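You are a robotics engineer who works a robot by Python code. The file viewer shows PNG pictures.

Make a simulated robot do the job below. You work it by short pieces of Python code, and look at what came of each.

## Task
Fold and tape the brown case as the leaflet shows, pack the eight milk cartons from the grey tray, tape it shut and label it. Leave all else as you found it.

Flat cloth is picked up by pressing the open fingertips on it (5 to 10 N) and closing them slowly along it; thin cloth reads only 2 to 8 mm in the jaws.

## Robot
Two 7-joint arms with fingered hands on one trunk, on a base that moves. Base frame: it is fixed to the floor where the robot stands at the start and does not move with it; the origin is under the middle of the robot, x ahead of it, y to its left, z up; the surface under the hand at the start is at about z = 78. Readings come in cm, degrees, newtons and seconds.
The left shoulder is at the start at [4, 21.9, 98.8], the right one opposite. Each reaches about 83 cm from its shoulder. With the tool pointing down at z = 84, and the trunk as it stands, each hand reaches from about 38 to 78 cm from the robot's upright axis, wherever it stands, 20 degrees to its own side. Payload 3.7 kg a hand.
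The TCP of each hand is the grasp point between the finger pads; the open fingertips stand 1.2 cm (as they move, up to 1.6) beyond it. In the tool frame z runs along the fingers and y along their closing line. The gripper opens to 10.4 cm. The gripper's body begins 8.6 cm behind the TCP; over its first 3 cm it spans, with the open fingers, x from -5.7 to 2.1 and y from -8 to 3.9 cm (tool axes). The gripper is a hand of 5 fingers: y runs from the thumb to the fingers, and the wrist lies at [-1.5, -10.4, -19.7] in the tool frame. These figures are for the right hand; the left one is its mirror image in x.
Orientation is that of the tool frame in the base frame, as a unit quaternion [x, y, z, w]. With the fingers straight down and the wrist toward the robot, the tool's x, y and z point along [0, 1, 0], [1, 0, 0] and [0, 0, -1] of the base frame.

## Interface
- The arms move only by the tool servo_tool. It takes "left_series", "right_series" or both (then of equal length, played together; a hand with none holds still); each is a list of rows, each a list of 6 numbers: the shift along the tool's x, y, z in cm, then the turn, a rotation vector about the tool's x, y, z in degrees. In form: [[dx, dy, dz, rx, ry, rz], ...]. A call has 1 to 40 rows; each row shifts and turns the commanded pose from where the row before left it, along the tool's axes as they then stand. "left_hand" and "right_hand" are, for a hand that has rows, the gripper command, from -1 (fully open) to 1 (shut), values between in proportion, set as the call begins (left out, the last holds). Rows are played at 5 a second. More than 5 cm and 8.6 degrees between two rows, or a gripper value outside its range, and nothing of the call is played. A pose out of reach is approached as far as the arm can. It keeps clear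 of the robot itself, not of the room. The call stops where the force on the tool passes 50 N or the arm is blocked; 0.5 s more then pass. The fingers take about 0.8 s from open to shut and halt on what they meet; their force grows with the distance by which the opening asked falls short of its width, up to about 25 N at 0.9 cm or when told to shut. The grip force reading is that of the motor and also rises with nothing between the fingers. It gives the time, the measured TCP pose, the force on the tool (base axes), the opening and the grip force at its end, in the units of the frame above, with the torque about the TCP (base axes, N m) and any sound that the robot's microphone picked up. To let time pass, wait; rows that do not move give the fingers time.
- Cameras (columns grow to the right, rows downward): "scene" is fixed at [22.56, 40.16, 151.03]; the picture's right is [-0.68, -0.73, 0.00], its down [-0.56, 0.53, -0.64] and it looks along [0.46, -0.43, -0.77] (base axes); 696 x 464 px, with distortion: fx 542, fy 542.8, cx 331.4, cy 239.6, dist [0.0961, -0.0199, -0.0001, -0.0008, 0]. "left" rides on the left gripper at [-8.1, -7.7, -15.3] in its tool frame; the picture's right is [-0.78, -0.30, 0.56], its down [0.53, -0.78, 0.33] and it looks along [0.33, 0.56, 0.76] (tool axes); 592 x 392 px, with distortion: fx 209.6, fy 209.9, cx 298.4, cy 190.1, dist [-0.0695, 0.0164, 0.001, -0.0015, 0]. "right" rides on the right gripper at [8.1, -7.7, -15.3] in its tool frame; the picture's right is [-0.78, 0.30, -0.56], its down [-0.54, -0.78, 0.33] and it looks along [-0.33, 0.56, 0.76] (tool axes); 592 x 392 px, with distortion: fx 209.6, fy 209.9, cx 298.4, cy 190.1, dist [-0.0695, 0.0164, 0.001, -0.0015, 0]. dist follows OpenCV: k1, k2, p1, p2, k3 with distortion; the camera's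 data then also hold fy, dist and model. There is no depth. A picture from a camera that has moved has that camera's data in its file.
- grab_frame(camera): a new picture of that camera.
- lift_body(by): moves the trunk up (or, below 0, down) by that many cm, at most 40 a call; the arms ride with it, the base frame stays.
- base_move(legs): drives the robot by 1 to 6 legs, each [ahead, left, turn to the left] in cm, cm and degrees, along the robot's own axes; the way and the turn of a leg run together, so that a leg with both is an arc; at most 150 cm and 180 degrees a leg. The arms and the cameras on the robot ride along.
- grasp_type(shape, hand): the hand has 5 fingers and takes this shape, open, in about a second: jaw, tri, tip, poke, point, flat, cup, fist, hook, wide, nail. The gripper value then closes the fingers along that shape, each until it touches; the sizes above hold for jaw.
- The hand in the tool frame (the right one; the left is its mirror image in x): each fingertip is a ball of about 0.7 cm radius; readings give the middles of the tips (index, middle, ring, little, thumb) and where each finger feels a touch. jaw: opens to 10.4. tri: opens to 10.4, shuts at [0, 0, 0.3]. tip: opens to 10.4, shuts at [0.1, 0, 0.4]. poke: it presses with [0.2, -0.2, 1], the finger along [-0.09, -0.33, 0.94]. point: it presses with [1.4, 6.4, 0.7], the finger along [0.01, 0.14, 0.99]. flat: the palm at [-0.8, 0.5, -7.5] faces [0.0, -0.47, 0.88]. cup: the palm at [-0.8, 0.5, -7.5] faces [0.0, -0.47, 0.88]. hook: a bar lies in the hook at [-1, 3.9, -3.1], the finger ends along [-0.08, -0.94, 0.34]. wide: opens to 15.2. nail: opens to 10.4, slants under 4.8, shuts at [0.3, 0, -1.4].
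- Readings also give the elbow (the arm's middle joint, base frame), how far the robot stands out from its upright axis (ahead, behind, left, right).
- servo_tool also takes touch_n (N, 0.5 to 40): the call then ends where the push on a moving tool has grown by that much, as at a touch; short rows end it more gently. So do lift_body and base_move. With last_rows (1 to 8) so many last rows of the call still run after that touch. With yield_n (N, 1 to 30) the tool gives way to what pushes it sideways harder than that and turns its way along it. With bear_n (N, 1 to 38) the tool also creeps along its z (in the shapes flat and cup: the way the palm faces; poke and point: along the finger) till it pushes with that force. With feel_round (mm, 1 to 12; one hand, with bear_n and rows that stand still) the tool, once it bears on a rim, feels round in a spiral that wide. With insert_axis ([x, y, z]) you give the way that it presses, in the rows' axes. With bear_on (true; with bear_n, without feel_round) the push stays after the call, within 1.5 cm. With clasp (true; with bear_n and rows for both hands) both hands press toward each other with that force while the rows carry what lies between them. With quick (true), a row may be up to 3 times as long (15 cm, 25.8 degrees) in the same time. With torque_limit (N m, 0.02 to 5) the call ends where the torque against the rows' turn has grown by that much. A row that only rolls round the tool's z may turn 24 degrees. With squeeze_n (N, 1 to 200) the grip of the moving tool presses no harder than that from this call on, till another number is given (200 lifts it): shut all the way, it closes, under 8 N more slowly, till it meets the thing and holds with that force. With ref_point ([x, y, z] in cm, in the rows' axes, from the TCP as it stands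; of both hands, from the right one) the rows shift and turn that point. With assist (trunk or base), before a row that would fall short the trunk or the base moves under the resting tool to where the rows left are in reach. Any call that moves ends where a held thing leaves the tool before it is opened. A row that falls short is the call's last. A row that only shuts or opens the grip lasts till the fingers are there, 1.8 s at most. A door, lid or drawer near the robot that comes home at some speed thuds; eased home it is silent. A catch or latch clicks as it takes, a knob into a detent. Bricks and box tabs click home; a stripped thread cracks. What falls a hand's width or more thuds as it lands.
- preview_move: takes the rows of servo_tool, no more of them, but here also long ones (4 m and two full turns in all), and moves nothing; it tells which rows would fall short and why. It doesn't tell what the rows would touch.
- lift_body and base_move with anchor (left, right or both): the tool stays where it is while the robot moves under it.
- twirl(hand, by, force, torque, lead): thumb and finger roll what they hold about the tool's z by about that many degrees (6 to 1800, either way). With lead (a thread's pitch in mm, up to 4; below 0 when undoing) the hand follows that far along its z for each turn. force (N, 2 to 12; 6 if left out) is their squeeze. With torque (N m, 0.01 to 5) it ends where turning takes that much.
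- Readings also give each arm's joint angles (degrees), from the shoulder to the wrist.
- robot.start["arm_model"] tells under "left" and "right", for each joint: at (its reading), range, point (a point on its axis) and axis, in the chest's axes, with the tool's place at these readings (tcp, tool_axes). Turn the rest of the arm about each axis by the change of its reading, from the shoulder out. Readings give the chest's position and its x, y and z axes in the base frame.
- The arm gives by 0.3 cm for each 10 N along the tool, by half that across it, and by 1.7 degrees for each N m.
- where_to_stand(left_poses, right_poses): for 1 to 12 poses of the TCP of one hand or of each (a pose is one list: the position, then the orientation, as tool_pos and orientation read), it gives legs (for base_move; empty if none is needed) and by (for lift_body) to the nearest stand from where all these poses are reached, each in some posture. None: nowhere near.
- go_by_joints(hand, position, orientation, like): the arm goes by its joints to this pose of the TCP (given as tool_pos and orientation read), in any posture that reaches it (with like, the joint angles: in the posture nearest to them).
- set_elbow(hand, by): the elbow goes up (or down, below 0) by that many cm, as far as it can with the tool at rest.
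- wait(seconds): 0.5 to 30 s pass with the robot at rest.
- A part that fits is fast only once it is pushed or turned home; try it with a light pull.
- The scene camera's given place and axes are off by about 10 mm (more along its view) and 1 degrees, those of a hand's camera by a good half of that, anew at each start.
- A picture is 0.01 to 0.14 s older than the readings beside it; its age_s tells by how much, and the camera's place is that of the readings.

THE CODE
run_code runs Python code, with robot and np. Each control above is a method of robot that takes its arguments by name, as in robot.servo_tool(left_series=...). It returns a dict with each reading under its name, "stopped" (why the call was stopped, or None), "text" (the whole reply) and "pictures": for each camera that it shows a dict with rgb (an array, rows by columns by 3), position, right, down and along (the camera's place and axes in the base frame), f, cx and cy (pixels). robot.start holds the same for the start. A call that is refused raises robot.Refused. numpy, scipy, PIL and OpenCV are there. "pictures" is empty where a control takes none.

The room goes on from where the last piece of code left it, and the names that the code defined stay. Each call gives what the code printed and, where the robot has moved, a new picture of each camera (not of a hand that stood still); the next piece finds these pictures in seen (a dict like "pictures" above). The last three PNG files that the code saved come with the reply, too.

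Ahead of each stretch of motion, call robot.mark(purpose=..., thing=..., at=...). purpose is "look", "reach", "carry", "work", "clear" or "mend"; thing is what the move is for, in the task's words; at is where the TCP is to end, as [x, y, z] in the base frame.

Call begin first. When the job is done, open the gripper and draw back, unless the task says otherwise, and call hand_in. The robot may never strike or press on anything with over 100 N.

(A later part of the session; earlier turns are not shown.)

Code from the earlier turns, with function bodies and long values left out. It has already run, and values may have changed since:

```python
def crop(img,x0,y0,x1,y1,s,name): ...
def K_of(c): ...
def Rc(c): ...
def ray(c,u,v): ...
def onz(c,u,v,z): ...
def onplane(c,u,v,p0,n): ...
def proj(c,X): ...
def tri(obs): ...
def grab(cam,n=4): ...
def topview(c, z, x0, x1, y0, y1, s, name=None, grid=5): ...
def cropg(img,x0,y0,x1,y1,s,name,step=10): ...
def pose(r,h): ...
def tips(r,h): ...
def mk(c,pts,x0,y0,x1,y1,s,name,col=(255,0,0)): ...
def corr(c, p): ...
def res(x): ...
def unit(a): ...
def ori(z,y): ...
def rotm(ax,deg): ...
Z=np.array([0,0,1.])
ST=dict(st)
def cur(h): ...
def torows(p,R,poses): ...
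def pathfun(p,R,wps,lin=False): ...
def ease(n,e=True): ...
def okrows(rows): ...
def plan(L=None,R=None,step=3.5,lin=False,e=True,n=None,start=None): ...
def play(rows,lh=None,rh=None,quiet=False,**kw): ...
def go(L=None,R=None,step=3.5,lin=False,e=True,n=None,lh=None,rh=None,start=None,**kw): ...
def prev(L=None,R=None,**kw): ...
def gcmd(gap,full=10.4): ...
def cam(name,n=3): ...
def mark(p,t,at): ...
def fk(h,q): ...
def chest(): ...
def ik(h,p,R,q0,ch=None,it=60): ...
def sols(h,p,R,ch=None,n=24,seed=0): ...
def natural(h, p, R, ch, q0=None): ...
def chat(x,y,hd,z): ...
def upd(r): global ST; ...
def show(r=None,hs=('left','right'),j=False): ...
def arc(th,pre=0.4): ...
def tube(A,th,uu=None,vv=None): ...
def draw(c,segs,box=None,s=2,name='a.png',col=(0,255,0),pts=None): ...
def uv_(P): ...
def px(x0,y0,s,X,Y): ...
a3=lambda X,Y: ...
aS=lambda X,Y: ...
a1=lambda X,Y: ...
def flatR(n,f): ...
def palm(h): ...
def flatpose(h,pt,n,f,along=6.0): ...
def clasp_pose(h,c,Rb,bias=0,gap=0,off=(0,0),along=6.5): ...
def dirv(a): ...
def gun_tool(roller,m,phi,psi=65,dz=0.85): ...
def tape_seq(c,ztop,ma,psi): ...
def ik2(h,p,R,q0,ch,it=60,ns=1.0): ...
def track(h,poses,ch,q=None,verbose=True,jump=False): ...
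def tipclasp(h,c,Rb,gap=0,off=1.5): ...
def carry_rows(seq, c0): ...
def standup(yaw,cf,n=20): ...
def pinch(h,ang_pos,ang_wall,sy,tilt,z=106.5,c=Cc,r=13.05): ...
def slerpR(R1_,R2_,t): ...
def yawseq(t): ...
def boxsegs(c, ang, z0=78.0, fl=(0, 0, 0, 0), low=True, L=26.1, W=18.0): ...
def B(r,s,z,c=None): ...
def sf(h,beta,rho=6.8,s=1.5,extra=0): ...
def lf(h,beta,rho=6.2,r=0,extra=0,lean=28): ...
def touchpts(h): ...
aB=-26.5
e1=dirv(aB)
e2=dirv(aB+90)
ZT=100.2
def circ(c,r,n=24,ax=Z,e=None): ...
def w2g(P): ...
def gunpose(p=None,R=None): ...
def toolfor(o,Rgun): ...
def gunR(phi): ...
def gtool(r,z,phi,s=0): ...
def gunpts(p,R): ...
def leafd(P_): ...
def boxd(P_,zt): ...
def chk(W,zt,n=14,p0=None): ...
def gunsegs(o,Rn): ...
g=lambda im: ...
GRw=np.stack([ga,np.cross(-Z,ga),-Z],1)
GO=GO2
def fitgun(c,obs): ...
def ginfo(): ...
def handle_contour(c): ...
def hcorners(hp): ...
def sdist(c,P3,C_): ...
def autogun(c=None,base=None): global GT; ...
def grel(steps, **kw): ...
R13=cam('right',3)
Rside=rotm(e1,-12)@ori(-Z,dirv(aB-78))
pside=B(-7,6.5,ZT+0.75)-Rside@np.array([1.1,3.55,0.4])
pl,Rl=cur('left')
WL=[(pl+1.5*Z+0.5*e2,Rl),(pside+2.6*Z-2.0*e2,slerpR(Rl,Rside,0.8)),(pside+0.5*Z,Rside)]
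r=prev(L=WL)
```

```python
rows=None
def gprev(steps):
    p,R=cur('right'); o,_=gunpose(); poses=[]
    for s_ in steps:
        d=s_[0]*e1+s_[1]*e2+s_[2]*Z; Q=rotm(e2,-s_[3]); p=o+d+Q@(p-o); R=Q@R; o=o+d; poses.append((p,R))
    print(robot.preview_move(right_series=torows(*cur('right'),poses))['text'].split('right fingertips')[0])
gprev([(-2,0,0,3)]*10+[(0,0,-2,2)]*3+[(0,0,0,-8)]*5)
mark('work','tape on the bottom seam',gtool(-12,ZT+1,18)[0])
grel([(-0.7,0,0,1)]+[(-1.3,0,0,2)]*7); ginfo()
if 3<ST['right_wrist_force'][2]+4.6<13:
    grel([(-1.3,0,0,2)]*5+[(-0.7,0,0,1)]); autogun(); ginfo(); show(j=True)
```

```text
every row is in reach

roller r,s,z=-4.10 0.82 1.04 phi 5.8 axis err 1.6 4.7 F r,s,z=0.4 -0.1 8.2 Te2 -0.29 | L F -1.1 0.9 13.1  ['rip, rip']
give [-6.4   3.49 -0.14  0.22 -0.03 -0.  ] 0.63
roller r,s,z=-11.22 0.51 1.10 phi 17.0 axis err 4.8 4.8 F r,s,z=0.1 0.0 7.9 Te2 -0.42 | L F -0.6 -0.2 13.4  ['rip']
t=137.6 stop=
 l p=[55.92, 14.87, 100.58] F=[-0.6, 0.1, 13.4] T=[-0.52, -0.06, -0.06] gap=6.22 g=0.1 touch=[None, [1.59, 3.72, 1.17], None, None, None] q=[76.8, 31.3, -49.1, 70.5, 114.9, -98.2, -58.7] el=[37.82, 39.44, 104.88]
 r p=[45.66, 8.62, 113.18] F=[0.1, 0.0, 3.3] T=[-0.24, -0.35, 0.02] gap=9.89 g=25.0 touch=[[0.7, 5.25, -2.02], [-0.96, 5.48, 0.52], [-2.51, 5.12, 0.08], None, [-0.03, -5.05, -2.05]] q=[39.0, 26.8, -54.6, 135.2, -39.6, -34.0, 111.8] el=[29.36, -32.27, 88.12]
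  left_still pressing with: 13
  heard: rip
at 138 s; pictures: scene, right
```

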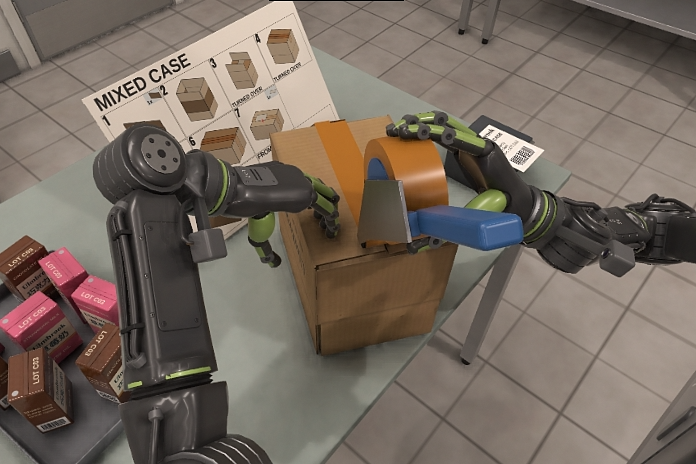

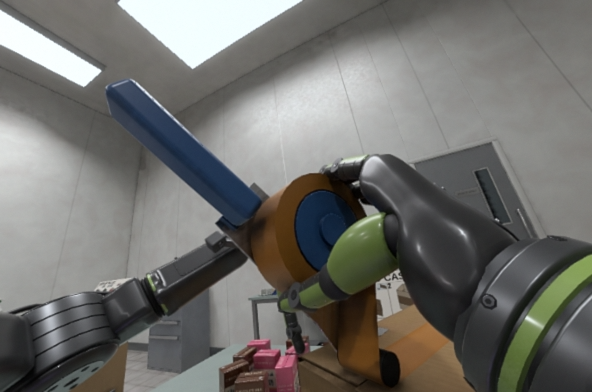

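```python
mark('work','tape on the bottom seam',gtool(-14.3,ZT-5,30)[0])
grel([(-1.0,0,0,3),(-0.8,0,-0.1,3),(-0.55,0,-0.3,3),(-0.3,0,-0.45,2),(-0.05,0,-0.55,1),(0.1,0,-0.5,1)],touch_n=15); ginfo(); show(hs=['right'])
```

```text
roller r,s,z=-14.16 0.63 0.32 phi 30.9 axis err 3.1 6.2 F r,s,z=-2.5 0.9 1.8 Te2 0.16 | L F 1.1 -0.0 12.7 stopped in row 6 (right hand): the force on the tool changed ['rip']
t=140.8 stop=stopped in row 6 (right hand): the force on the tool changed by as much as was asked; the commanded pose now l
 r p=[40.59, 11.15, 111.05] F=[-1.8, 1.9, -2.8] T=[0.05, 0.15, -0.05] gap=9.9 g=25.7 touch=[[0.67, 5.43, -2.14], [-0.98, 5.71, 0.41], [-2.62, 5.29, 0.09], None, [0.31, -4.92, -2.04]]
  left_still pressing with: 13
  heard: rip
at 141 s; pictures: scene, right
```

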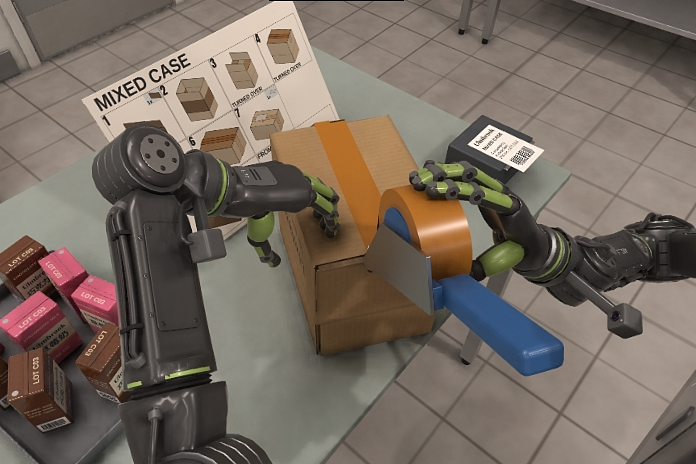

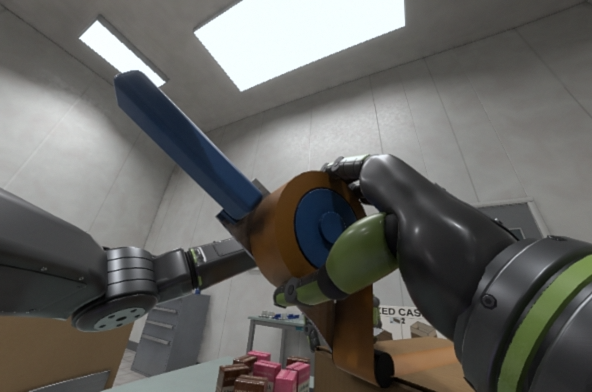

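```python
R14=cam('right',3); S14=cam('scene',3); L14=cam('left',3); autogun(R14); ginfo()
c=dict(R14); c['rgb']=g(R14['rgb'])
draw(c,gunsegs(*gunpose())+[(B(-13.2,-9,ZT),B(-13.2,9,ZT))],(280,280,460,392),6,'a.png')
draw(L14,gunsegs(*gunpose()),(230,40,450,260),5,'b.png');
```

```text
give [ -2.93 -13.26   7.3   -0.03   0.43  -0.04] 0.68
roller r,s,z=-15.42 -2.94 0.19 phi 22.9 axis err 7.9 -10.5 F r,s,z=-2.5 0.9 1.8 Te2 0.16 | L F 1.1 -0.0 12.7 stopped in row 6 (right hand): the force on the tool changed ['rip']
at 141 s; pictures: a.png, b.png
```

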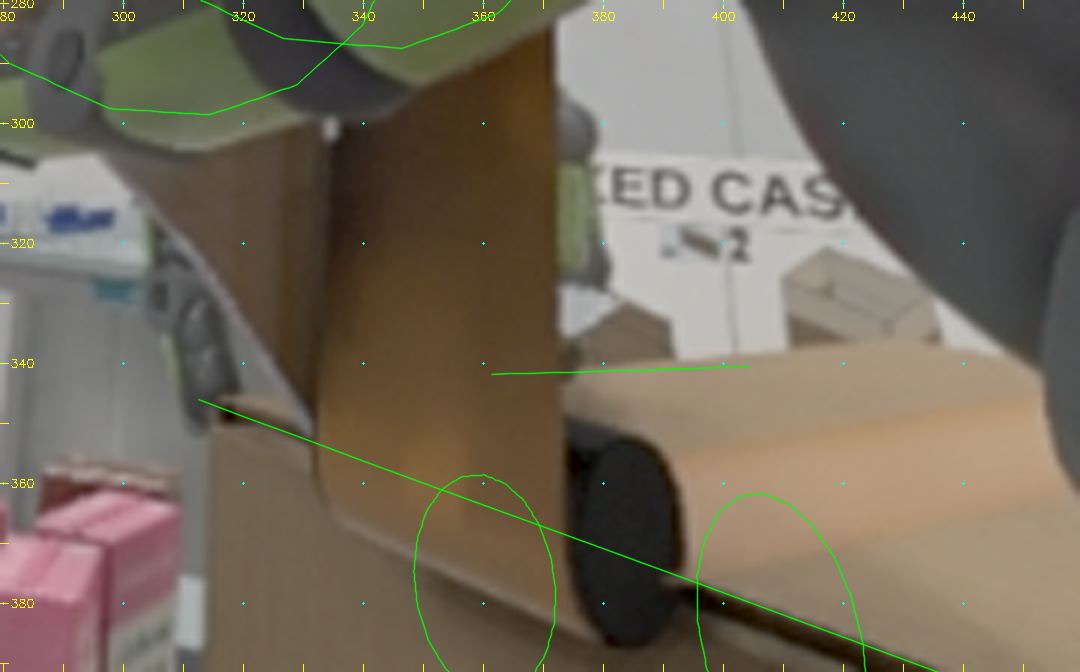

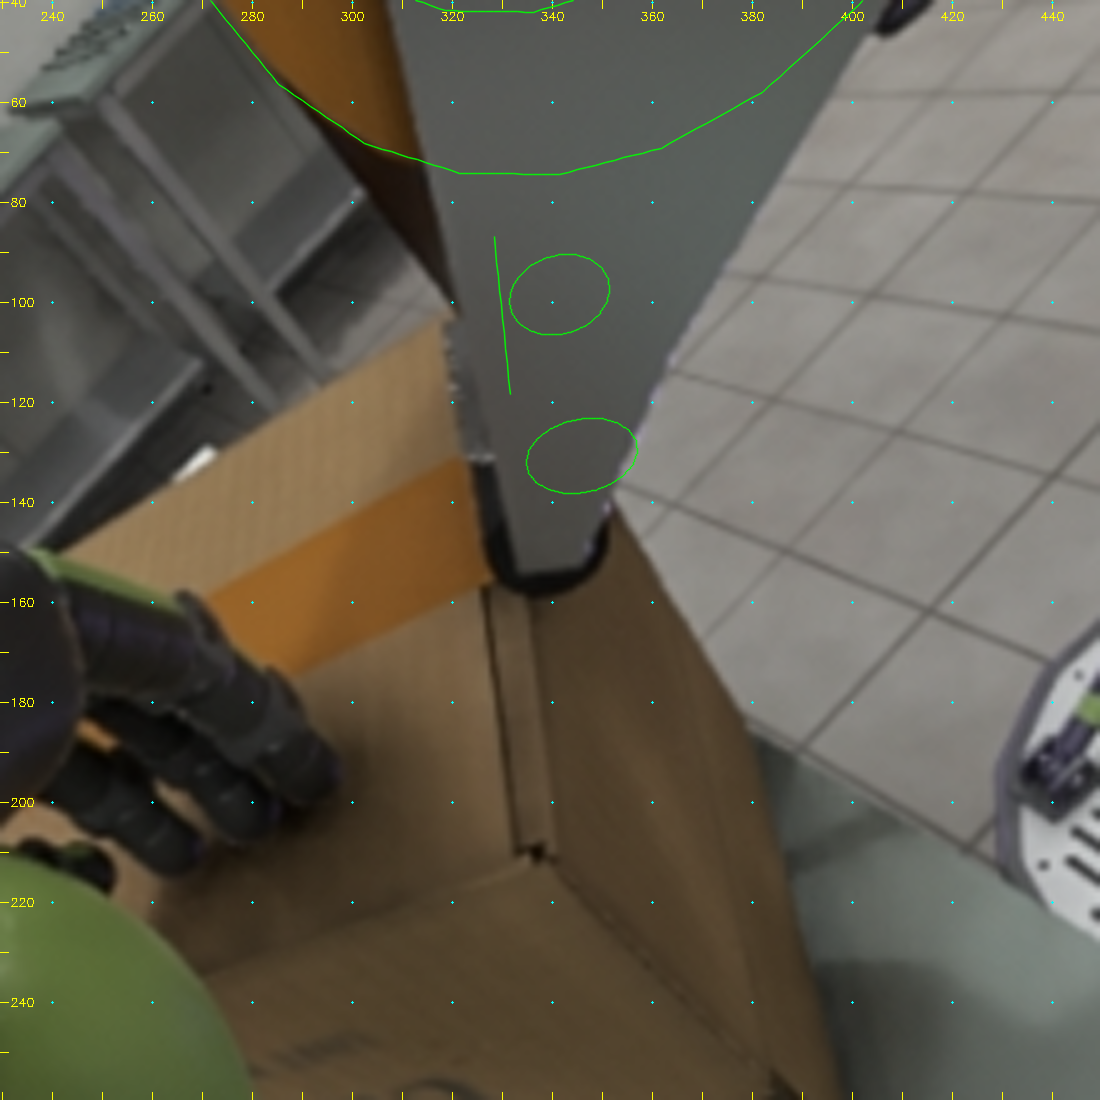

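```python
GT=fitgun(R14,{0:(115,79),1:(137,70),4:(217,219),7:(384.3,370),8:(333,361)}); ginfo()
grel([(-0.25,0,-0.15,0.5),(-0.15,0,-0.35,0.5),(0,0,-0.45,0),(0,0,-0.5,0)],touch_n=15); ginfo()
```

```text
fit [-0.18  0.12  0.97 -0.4   1.85  1.85] 1.6
roller r,s,z=-13.79 0.67 0.33 phi 30.1 axis err -3.1 0.9 F r,s,z=-2.5 0.9 1.8 Te2 0.16 | L F 1.1 -0.0 12.7 stopped in row 6 (right hand): the force on the tool changed ['rip']
roller r,s,z=-14.41 0.62 -1.18 phi 29.7 axis err -3.3 0.9 F r,s,z=-4.9 0.0 1.4 Te2 0.52 | L F 1.9 0.8 12.5  ['rip']
at 142 s; pictures: scene, right
```

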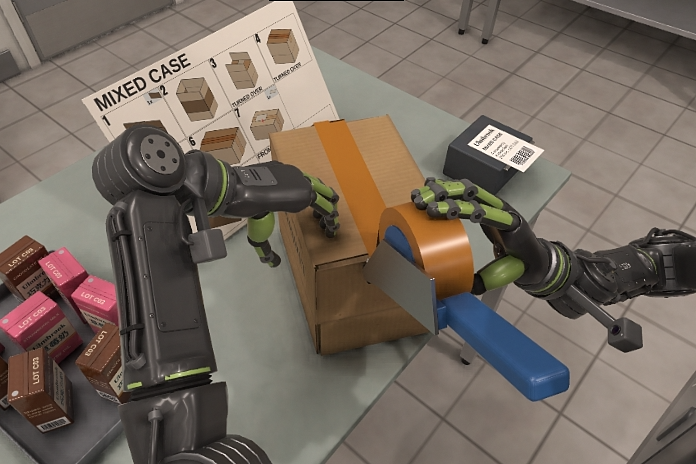

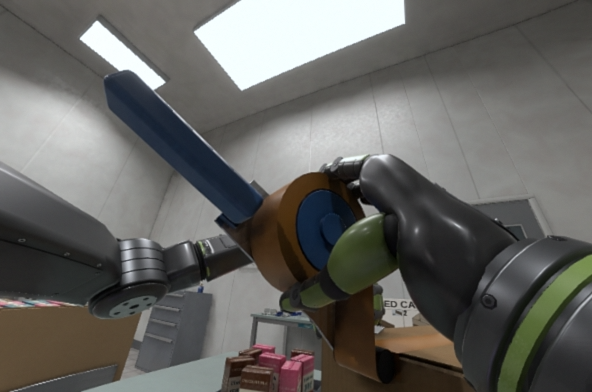

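```python
grel([(0,-0.05,-0.6,0)]+[(0,-0.05,-0.85,0)]*4,touch_n=15); ginfo(); show(j=True)
L15=cam('left',3); cropg(g(L15['rgb']),280,90,420,260,6,'a.png');
```

```text
roller r,s,z=-14.67 0.54 -5.46 phi 29.1 axis err -3.5 1.0 F r,s,z=-6.9 0.2 2.0 Te2 0.66 | L F 4.2 1.5 13.5  ['rip']
t=144.3 stop=
 l p=[56.17, 14.94, 100.46] F=[4.4, -0.5, 13.5] T=[-0.64, -0.05, 0.14] gap=6.21 g=0.1 touch=[None, [1.49, 3.77, 1.16], None, None, None] q=[76.7, 31.4, -49.0, 70.6, 114.7, -97.7, -58.7] el=[37.96, 39.66, 104.89]
 r p=[39.87, 11.29, 105.38] F=[-6.1, 3.3, -2.6] T=[0.29, 0.59, 0.03] gap=9.9 g=24.7 touch=[[0.91, 5.26, -2.23], [-0.79, 5.61, 0.37], [-2.52, 5.21, 0.07], None, [-0.14, -5.09, -1.94]] q=[15.7, 22.0, -52.8, 132.5, -83.6, -13.7, 126.3] el=[19.48, -30.03, 81.66]
  left_still pressing with: 13
  heard: rip
at 144 s; pictures: scene, right, a.png
```

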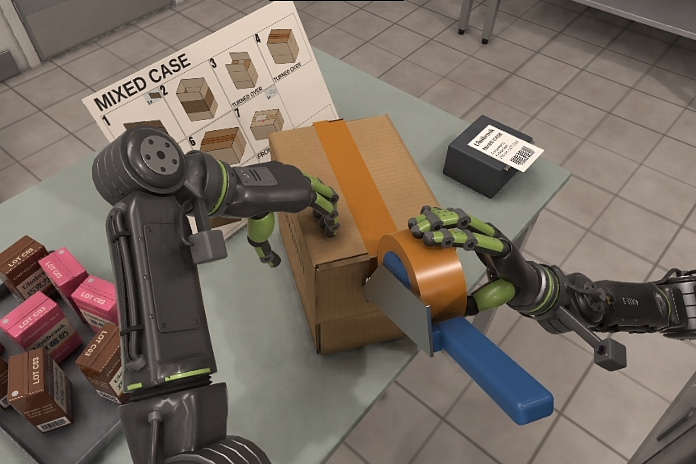

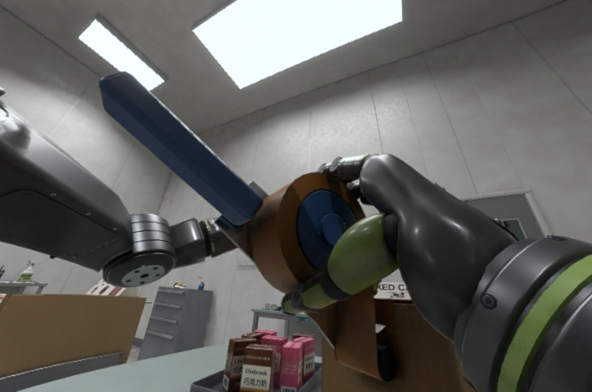

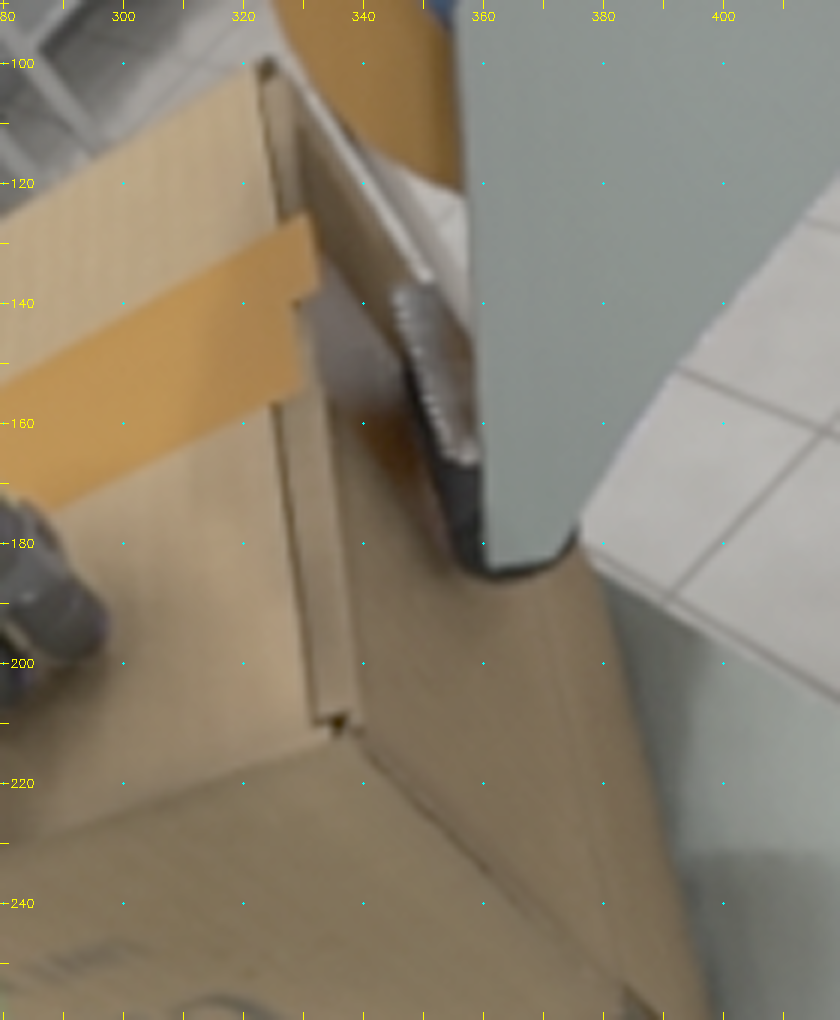

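```python
grel([(-0.05,0,-0.5,0),(-0.05,0,-0.4,-2)]+[(0,0,0,-4)]*4,touch_n=15); ginfo()
grel([(0,0,0,-2.5)]*3,touch_n=12); ginfo(); show(hs=['right'])
L16=cam('left',3); cropg(g(L16['rgb']),280,90,420,260,6,'a.png');
```

```text
roller r,s,z=-14.76 0.44 -6.18 phi 10.9 axis err -2.8 2.2 F r,s,z=-3.5 0.1 -0.4 Te2 0.55 | L F 5.4 0.9 14.0  ['snap']
roller r,s,z=-14.50 0.58 -6.13 phi 4.1 axis err -2.5 2.2 F r,s,z=-6.3 0.5 2.0 Te2 0.56 | L F 4.1 0.3 13.2  ['rip, snap']
t=147.9 stop=
 r p=[44.69, 8.98, 106.71] F=[-5.4, 3.3, -2.6] T=[0.21, 0.52, -0.1] gap=9.81 g=25.2 touch=[[0.89, 5.15, -2.11], [-0.78, 5.57, 0.41], [-2.57, 5.28, 0.03], None, [-0.31, -4.95, -2.07]]
  left_still pressing with: 13
  heard: rip, snap
at 148 s; pictures: scene, right, a.png
```

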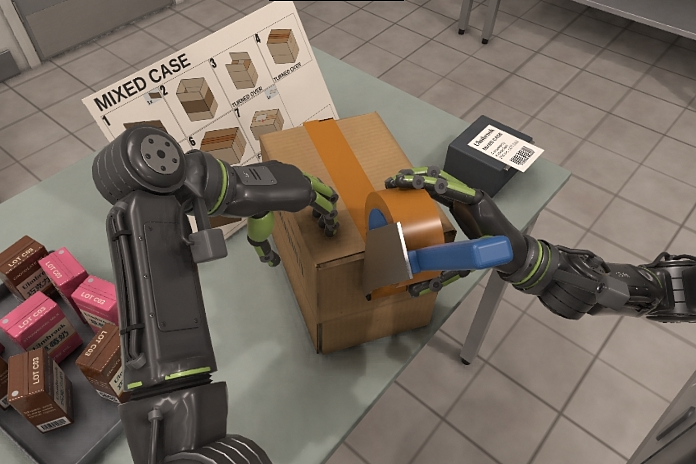

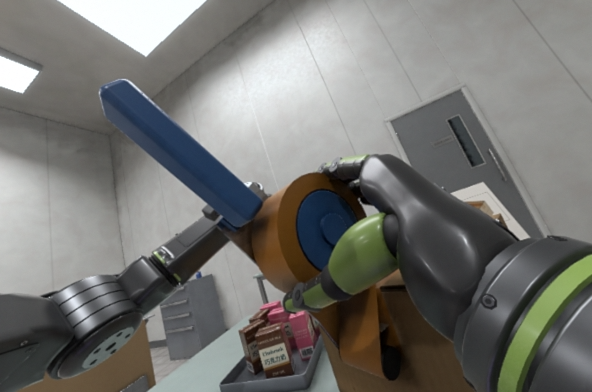

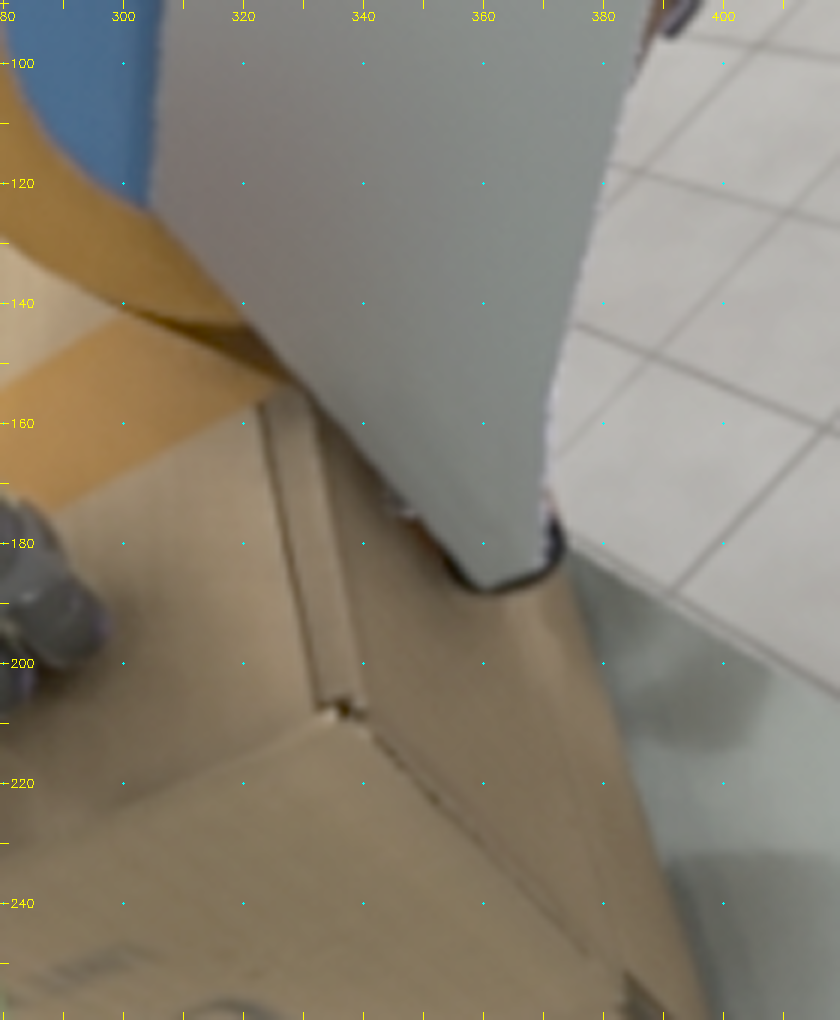

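```python
mark('clear','tape gun',cur('right')[0]-5*e1-4*e2)
grel([(-0.7,0,0,0),(-1.3,0,0,0),(-1.5,-0.5,0.5,0),(-1,-1,0.5,0)],touch_n=8); ginfo(); show(hs=['right'])
L17=cam('left',3); R17=cam('right',3); S17=cam('scene',3)
cropg(g(L17['rgb']),280,70,450,260,5,'a.png'); cropg(g(R17['rgb']),300,270,470,392,6,'b.png');
```

```text
roller r,s,z=-18.49 -0.99 -5.05 phi 5.3 axis err -2.5 2.1 F r,s,z=-0.3 -0.4 0.1 Te2 -0.02 | L F 2.1 0.4 13.5  []
t=150.4 stop=
 r p=[40.18, 9.5, 107.75] F=[-0.4, -0.2, -4.5] T=[-0.04, 0.0, -0.03] gap=9.86 g=25.0 touch=[[0.75, 5.29, -2.16], [-0.9, 5.67, 0.38], [-2.77, 5.31, -0.05], None, [-0.35, -4.93, -2.05]]
  left_still pressing with: 13
at 150 s; pictures: scene, right, a.png, b.png
```

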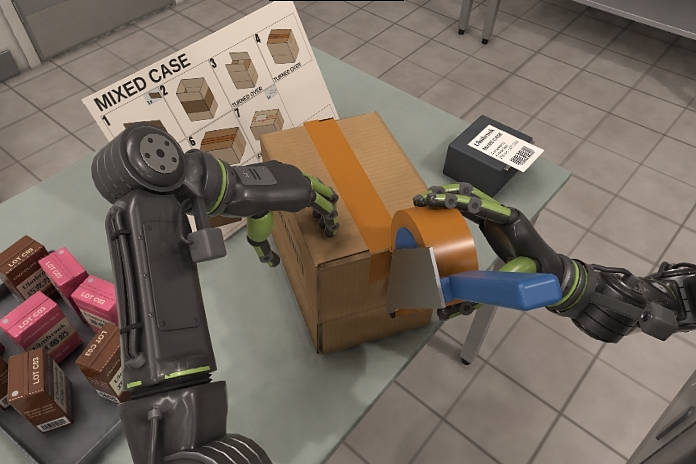

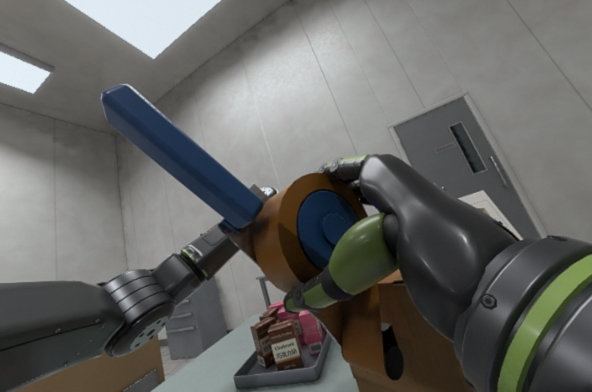

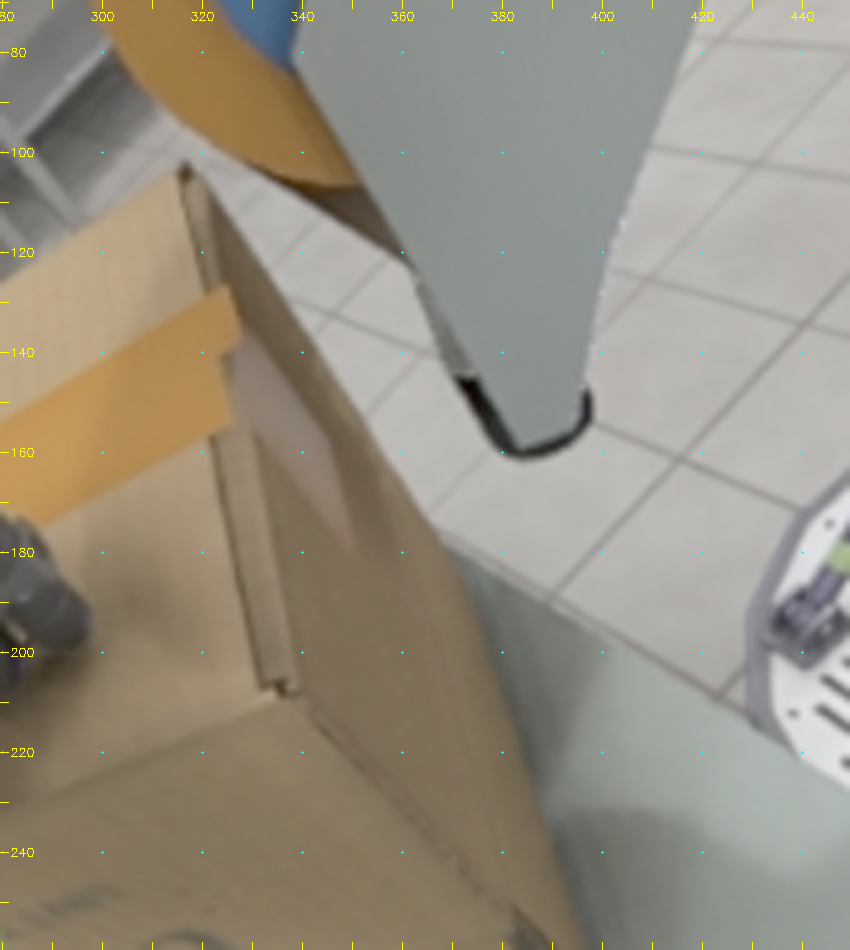

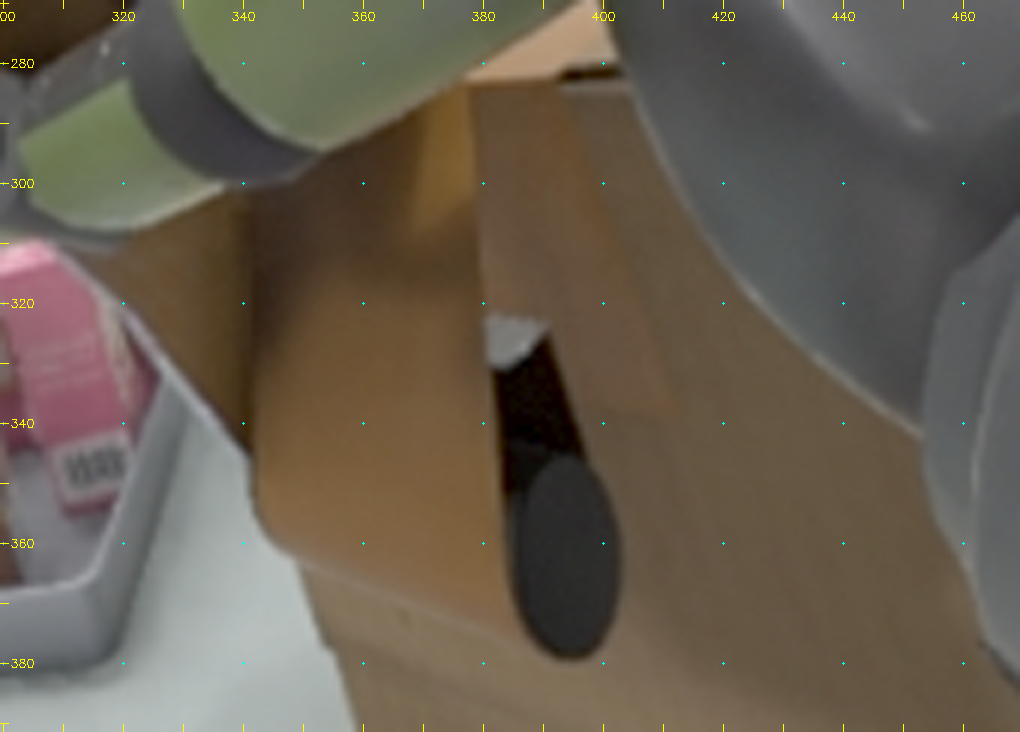

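```python
cropg(g(R17['rgb']),90,65,350,305,4,'a.png');
```

```text
at 150 s; pictures: a.png
```

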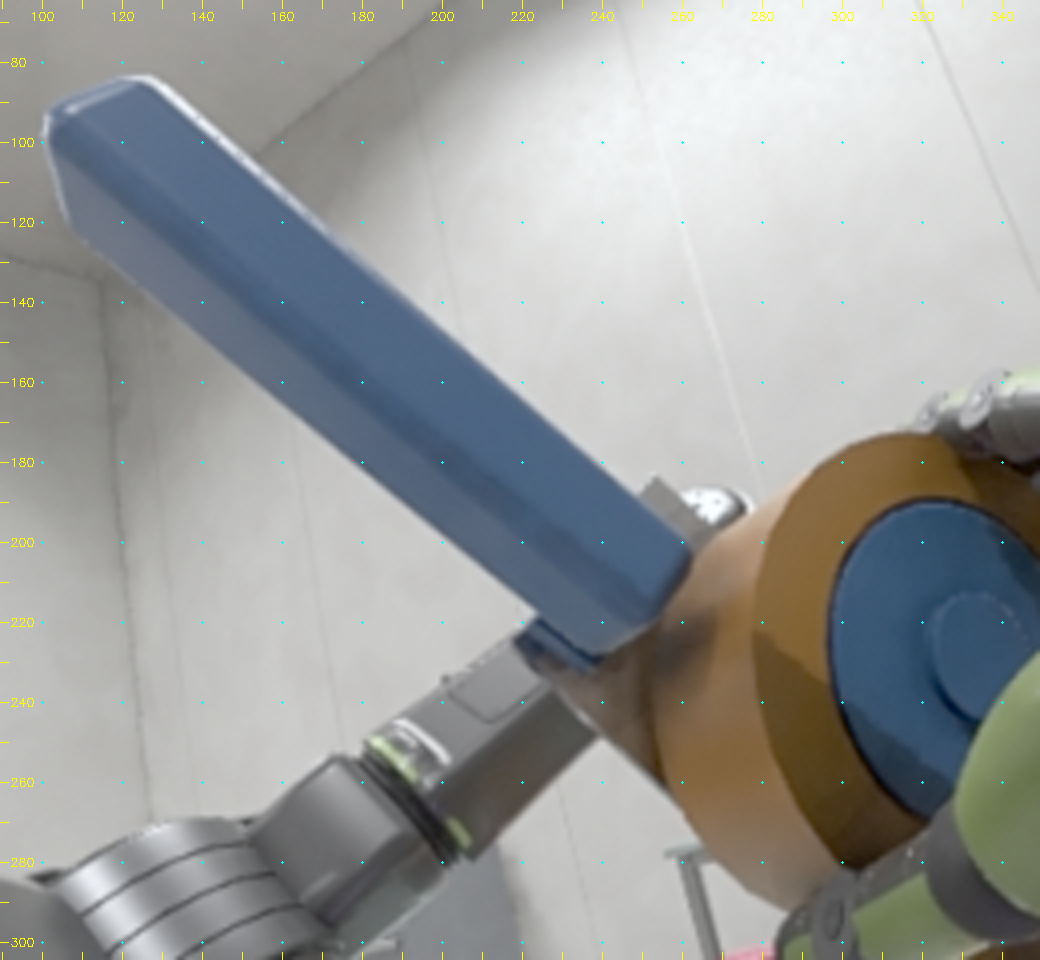

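```python
GT=fitgun(R17,dict(enumerate([(101,95),(124,83.5),(108,122),(262,203),(218,224),(253.5,184),(391,323),(394.5,362.5),(341.5,352)]))); ginfo()
home=toolfor(GO,GRw); print(home[0],home[1][:,2])
pr,Rr=cur('right'); pl,Rl=cur('left')
tgt=(home[0]+[-12,-2,10],home[1])
WR=[(pr+6*Z-3*e2,Rr),(np.array([48,-12,118.]),slerpR(Rr,home[1],0.25)),(np.array([62,-31,108.]),slerpR(Rr,home[1],0.7)),tgt]
chk(WR,ZT,12)
WL=[(pl+3*Z+2*e2,Rl),(np.array([46,28,104.]),slerpR(Rl,ori(-e2,e1),0.4))]
r=prev(L=WL,R=WR)
```

```text
fit [-0.57  0.84  0.31 -1.36 -0.69 -2.25] 2.4
roller r,s,z=-17.72 -1.64 -4.76 phi 9.5 axis err 0.1 1.2 F r,s,z=-0.3 -0.4 0.1 Te2 -0.02 | L F 2.1 0.4 13.5  []
[ 84.58945628 -33.40895284  81.19127546] [ 0.00105117  0.02272056 -0.9997413 ]
[ 40.  10. 108.] leaf 40.1 box 3.5 4.7 minz 95.4
[ 39.   7. 114.] leaf 44.6 box 4.7 11.0 minz 101.6
[ 41.   1. 116.] leaf 45.8 box 3.4 13.8 minz 103.4
[ 45.  -6. 118.] leaf 45.3 box 6.7 14.0 minz 104.6
[ 48. -13. 118.] leaf 43.3 box 11.5 16.5 minz 105.1
[ 52. -18. 117.] leaf 40.9 box 15.8 18.1 minz 104.6
[ 55. -23. 115.] leaf 38.1 box 16.9 19.0 minz 103.4
[ 58. -27. 112.] leaf 34.9 box 16.4 19.1 minz 101.7
[ 61. -31. 108.] leaf 29.1 box 14.4 18.4 minz 99.9
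[ 65. -33. 104.] leaf 20.7 box 14.4 16.9 minz 97.4
[ 69. -35.  98.] leaf 12.7 box 17.4 16.4 minz 93.4
[ 73. -35.  91.] leaf 8.6 box 19.5 16.4 minz 88.1
right hand would fall short: row 1, 2, 3, 4, 5, 6, 7, 8, 9 (row 1: joint 4 at its end (1 is at the shoulder); short by 3.3 cm and 0.0 degrees; another posture of the arm reaches the last pose; with assist the robot looks for a place from which the rows are in reach)
left fingertips at the last pose, as now bent (base frame): [[46.4, 24.4, 105.1], [47.8, 24.4, 104.1], [49.3, 24.7, 103.4], [50.9, 25.4, 103.3], [44.6, 31.2, 102.0]]
right fingertips at the last pose, as now bent (base frame): [[75.8, -40.9, 90.8], [74.1, -41.5, 90.5], [72.4, -42.1, 90.8], [71.0, -42.7, 92.8], [69.4, -30.6, 91.0]]
at 150 s; pictures: scene
```

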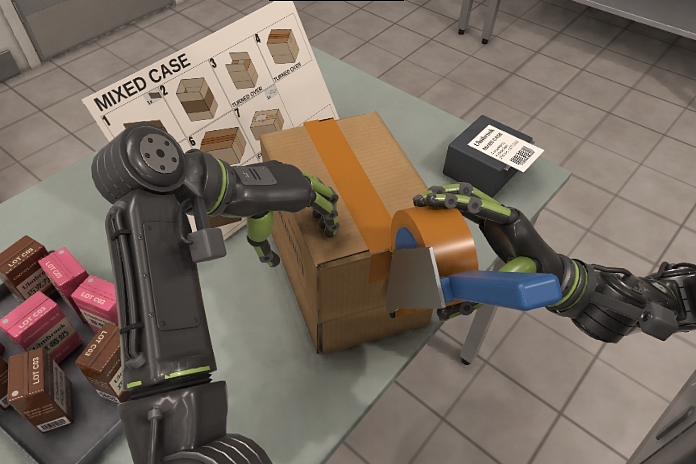

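```python
WR=[(pr+6*Z+0.3*e1,Rr),(np.array([47,6,120.]),slerpR(Rr,home[1],0.05)),(np.array([60,-10,119.]),slerpR(Rr,home[1],0.35)),(np.array([68,-30,106.]),slerpR(Rr,home[1],0.75)),tgt]
chk(WR,ZT,12)
WL=[(pl+3*Z+3*e2,Rl),(np.array([54,25,104.]),slerpR(Rl,ori(-e2,e1),0.3)),(np.array([48,29,104.]),slerpR(Rl,ori(-e2,e1),0.6))]
r=prev(L=WL,R=WR)
if 'fall short' not in r['text']:
    mark('carry','tape gun',home[0])
    go(L=WL,R=WR,step=4,quiet=True); show(j=True)
    upd(robot.base_move(legs=[[12,0,0]])); show(); print(ST['robot x, y, heading'])
```

```text
[ 40.  10. 108.] leaf 40.1 box 3.5 4.7 minz 95.4
[ 41.   9. 115.] leaf 43.2 box 4.6 10.0 minz 102.5
[ 46.   6. 120.] leaf 41.5 box 7.2 13.9 minz 107.4
[ 51.   2. 120.] leaf 39.1 box 6.7 15.0 minz 106.9
[ 56.  -4. 120.] leaf 36.3 box 6.4 15.4 minz 106.6
[ 60. -10. 119.] leaf 33.6 box 7.7 15.7 minz 106.5
[ 63. -16. 117.] leaf 31.6 box 11.1 15.3 minz 105.5
[ 65. -22. 114.] leaf 28.8 box 12.4 14.6 minz 103.2
[ 67. -27. 109.] leaf 24.8 box 12.4 14.2 minz 100.4
[ 69. -31. 104.] leaf 17.6 box 13.8 14.1 minz 97.4
[ 71. -34.  98.] leaf 11.0 box 17.3 15.4 minz 93.4
[ 73. -35.  91.] leaf 8.6 box 19.5 16.4 minz 88.1
right hand would fall short: row 1, 2 (row 1: joint 4 at its end (1 is at the shoulder); short by 1.2 cm and 0.0 degrees; another posture of the arm reaches the last pose; with assist the robot looks for a place from which the rows are in reach)
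left fingertips at the last pose, as now bent (base frame): [[49.5, 25.7, 105.2], [50.5, 25.8, 103.8], [51.7, 26.3, 102.6], [53.0, 27.2, 102.1], [45.6, 31.7, 102.3]]
right fingertips at the last pose, as now bent (base frame): [[75.9, -40.9, 90.8], [74.2, -41.5, 90.5], [72.5, -42.1, 90.9], [71.1, -42.7, 92.8], [69.5, -30.5, 91.1]]
at 150 s; pictures: scene
```

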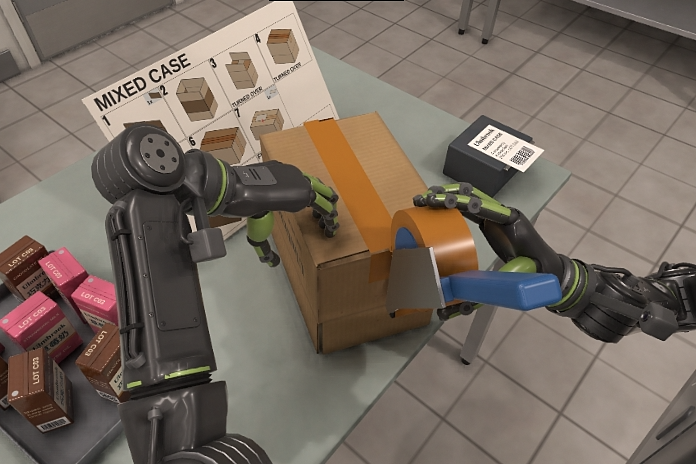

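```python
WR[0]=(pr+6*Z+3.5*e2+0.3*e1,Rr); WR[1]=(np.array([48,9,120.]),WR[1][1])
r=prev(L=WL,R=WR)
if 'fall short' not in r['text']:
    mark('carry','tape gun',home[0])
    go(L=WL,R=WR,step=4,quiet=True); show(j=True)
    upd(robot.base_move(legs=[[12,0,0]])); show(); print(ST['robot x, y, heading'])
```

```text
every row is in reach
left fingertips at the last pose, as now bent (base frame): [[49.5, 25.7, 105.2], [50.5, 25.8, 103.8], [51.7, 26.3, 102.6], [53.0, 27.2, 102.1], [45.6, 31.7, 102.3]]
right fingertips at the last pose, as now bent (base frame): [[75.8, -40.9, 90.8], [74.1, -41.5, 90.5], [72.4, -42.1, 90.9], [71.0, -42.7, 92.8], [69.4, -30.6, 91.1]]
t=155.5 stop=
 l p=[48.02, 29.08, 103.48] F=[0.1, 0.2, -0.5] T=[0.0, 0.02, -0.01] gap=6.2 g=0.1 q=[57.4, 58.9, -39.6, 75.5, 146.8, -94.8, -19.6] el=[25.94, 50.82, 101.9]
 r p=[72.34, -35.74, 91.02] F=[0.8, 0.8, -3.4] T=[-0.05, 0.01, 0.02] gap=9.83 g=25.1 touch=[[0.75, 5.37, -2.07], [-0.89, 5.79, 0.47], [-2.48, 5.36, -0.03], None, [-0.26, -4.93, -1.86]] q=[75.1, 28.8, -50.6, 53.3, 24.1, -96.5, 72.8] el=[38.13, -33.39, 103.83]
t=157.4 stop=
 l p=[60.11, 28.98, 103.59] F=[0.1, 0.9, -0.2] T=[0.0, -0.02, 0.02] gap=6.2 g=0.1
 r p=[84.22, -35.83, 91.05] F=[0.9, -0.1, -4.0] T=[0.0, 0.02, -0.01] gap=9.78 g=25.1 touch=[[0.77, 5.28, -1.94], [-0.94, 5.67, 0.38], [-2.78, 5.47, -1.94], None, [-0.3, -4.98, -1.86]]
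[18.2, 2.16, -0.4]
at 157 s; pictures: scene, right, left
```

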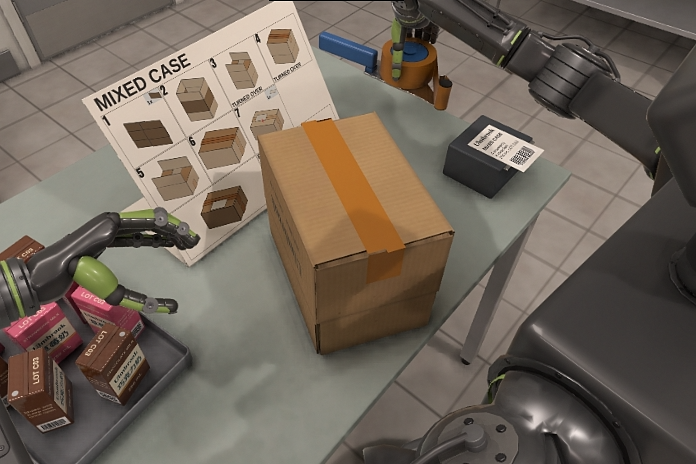

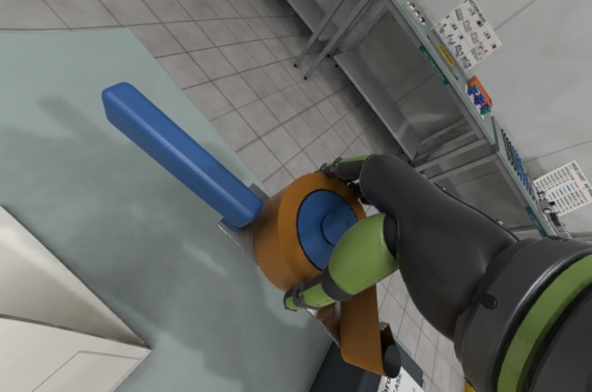

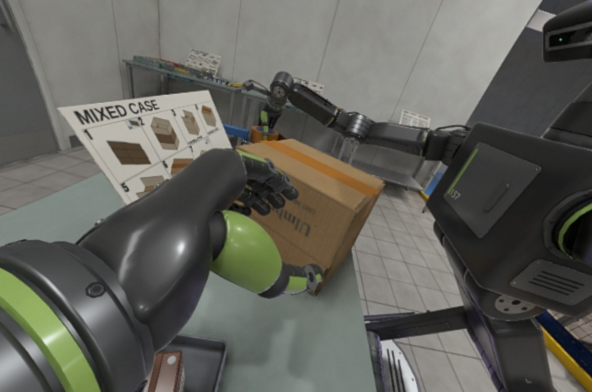

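```python
S18=cam('scene',3)
draw(S18,gunsegs(*gunpose()),(300,10,470,130),6,'a.png')
go(R=[(home[0]+6*Z,home[1]),(home[0]+1.5*Z,home[1])],step=2.5,quiet=True)
go(R=[(home[0]-1.2*Z,home[1])],step=0.3,e=False,touch_n=5,quiet=True); show(hs=['right'])
```

```text
t=161.4 stop=stopped in row 7 (right hand): the force on the tool changed by as much as was asked; the commanded pose now l
 r p=[84.64, -33.32, 81.49] F=[0.7, 0.2, -1.6] T=[-0.09, 0.03, 0.01] gap=9.78 g=24.4 touch=[[0.86, 5.34, -1.86], [-0.91, 5.63, 0.43], [-2.69, 5.37, -2.0], None, [-0.26, -4.83, -1.8]]
at 161 s; pictures: scene, right, a.png
```

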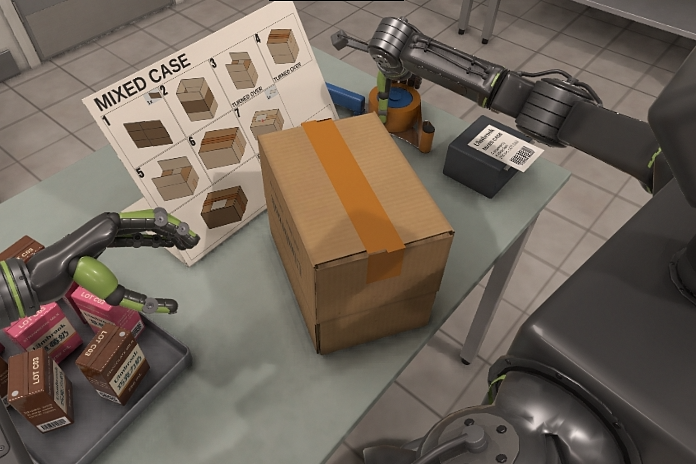

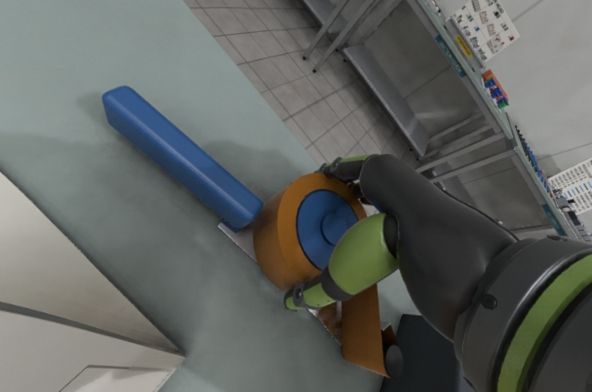

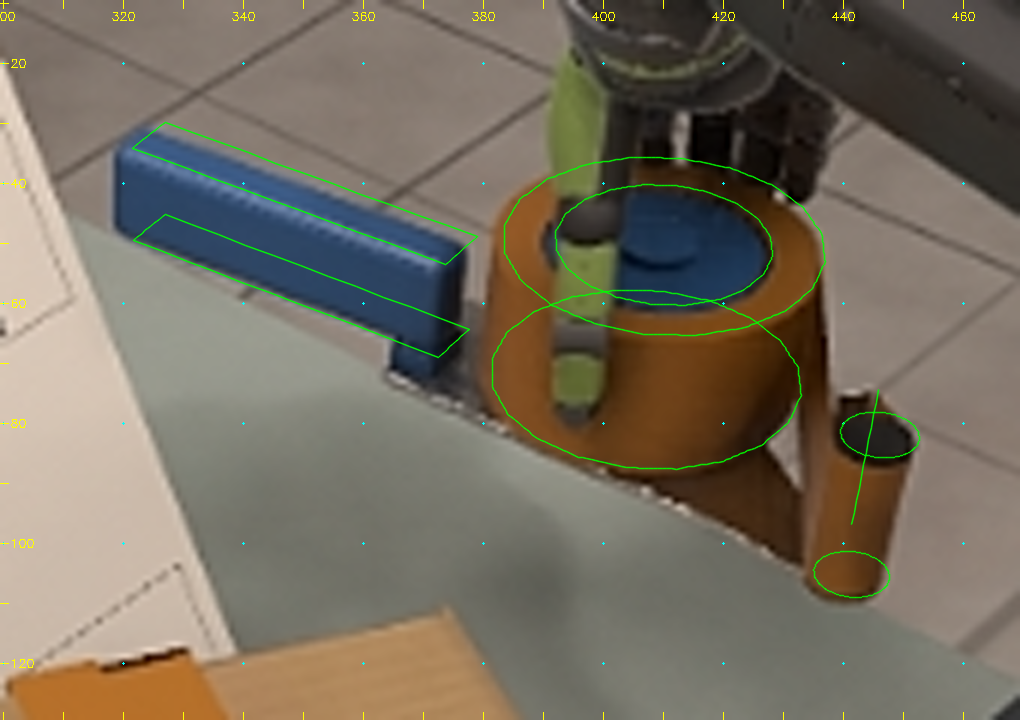

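```python
pr,Rr=cur('right')
mark('clear','tape gun',pr+12*Z)
upd(robot.servo_tool(right_series=[[0,0,0.15,0,0,0],[0]*6,[0]*6],right_hand=-0.9))
go(R=[(pr+7*Z,Rr),(pr+[-5,0,13],Rr)],step=3.5,quiet=True)
upd(robot.grasp_type(shape='jaw',hand='right')); show(j=True)
S19=cam('scene',3)
def fitrect(c,uv,z):
    T=np.array([onz(c,a,b,z) for a,b in uv]); ctr=T.mean(0)
    d=(T[2]+T[3]-T[0]-T[1])/2; w=(T[0]+T[3]-T[1]-T[2])/2
    print('centre',ctr.round(2),'L,W',np.linalg.norm(d).round(2),np.linalg.norm(w).round(2),'ang',np.degrees(np.arctan2(d[1],d[0])).round(1),np.degrees(np.arctan2(w[1],w[0])).round(1)); return ctr,np.degrees(np.arctan2(d[1],d[0]))
cropg(S19['rgb'],240,70,470,365,4,'a.png')
ctr,ang=fitrect(S19,[(314,264),(454,231),(374.5,111.5),(258.5,135.5)],100.1)
```

```text
t=165.0 stop=
 l p=[60.1, 29.01, 103.58] F=[0.1, -0.4, -1.3] T=[-0.02, -0.01, 0.01] gap=6.2 g=0.1 q=[57.7, 58.6, -39.7, 75.2, 146.7, -95.0, -19.5] el=[37.87, 50.77, 101.87]
 r p=[79.66, -33.16, 94.61] F=[0.0, -0.7, 0.2] T=[0.02, 0.0, 0.0] gap=9.71 g=0.0 q=[72.5, 33.2, -47.2, 72.1, 25.1, -110.1, 76.0] el=[48.59, -35.66, 103.03]
centre [ 60.58   2.25 100.1 ] L,W 25.75 18.43 ang -22.7 64.8
at 165 s; pictures: scene, right, a.png
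```

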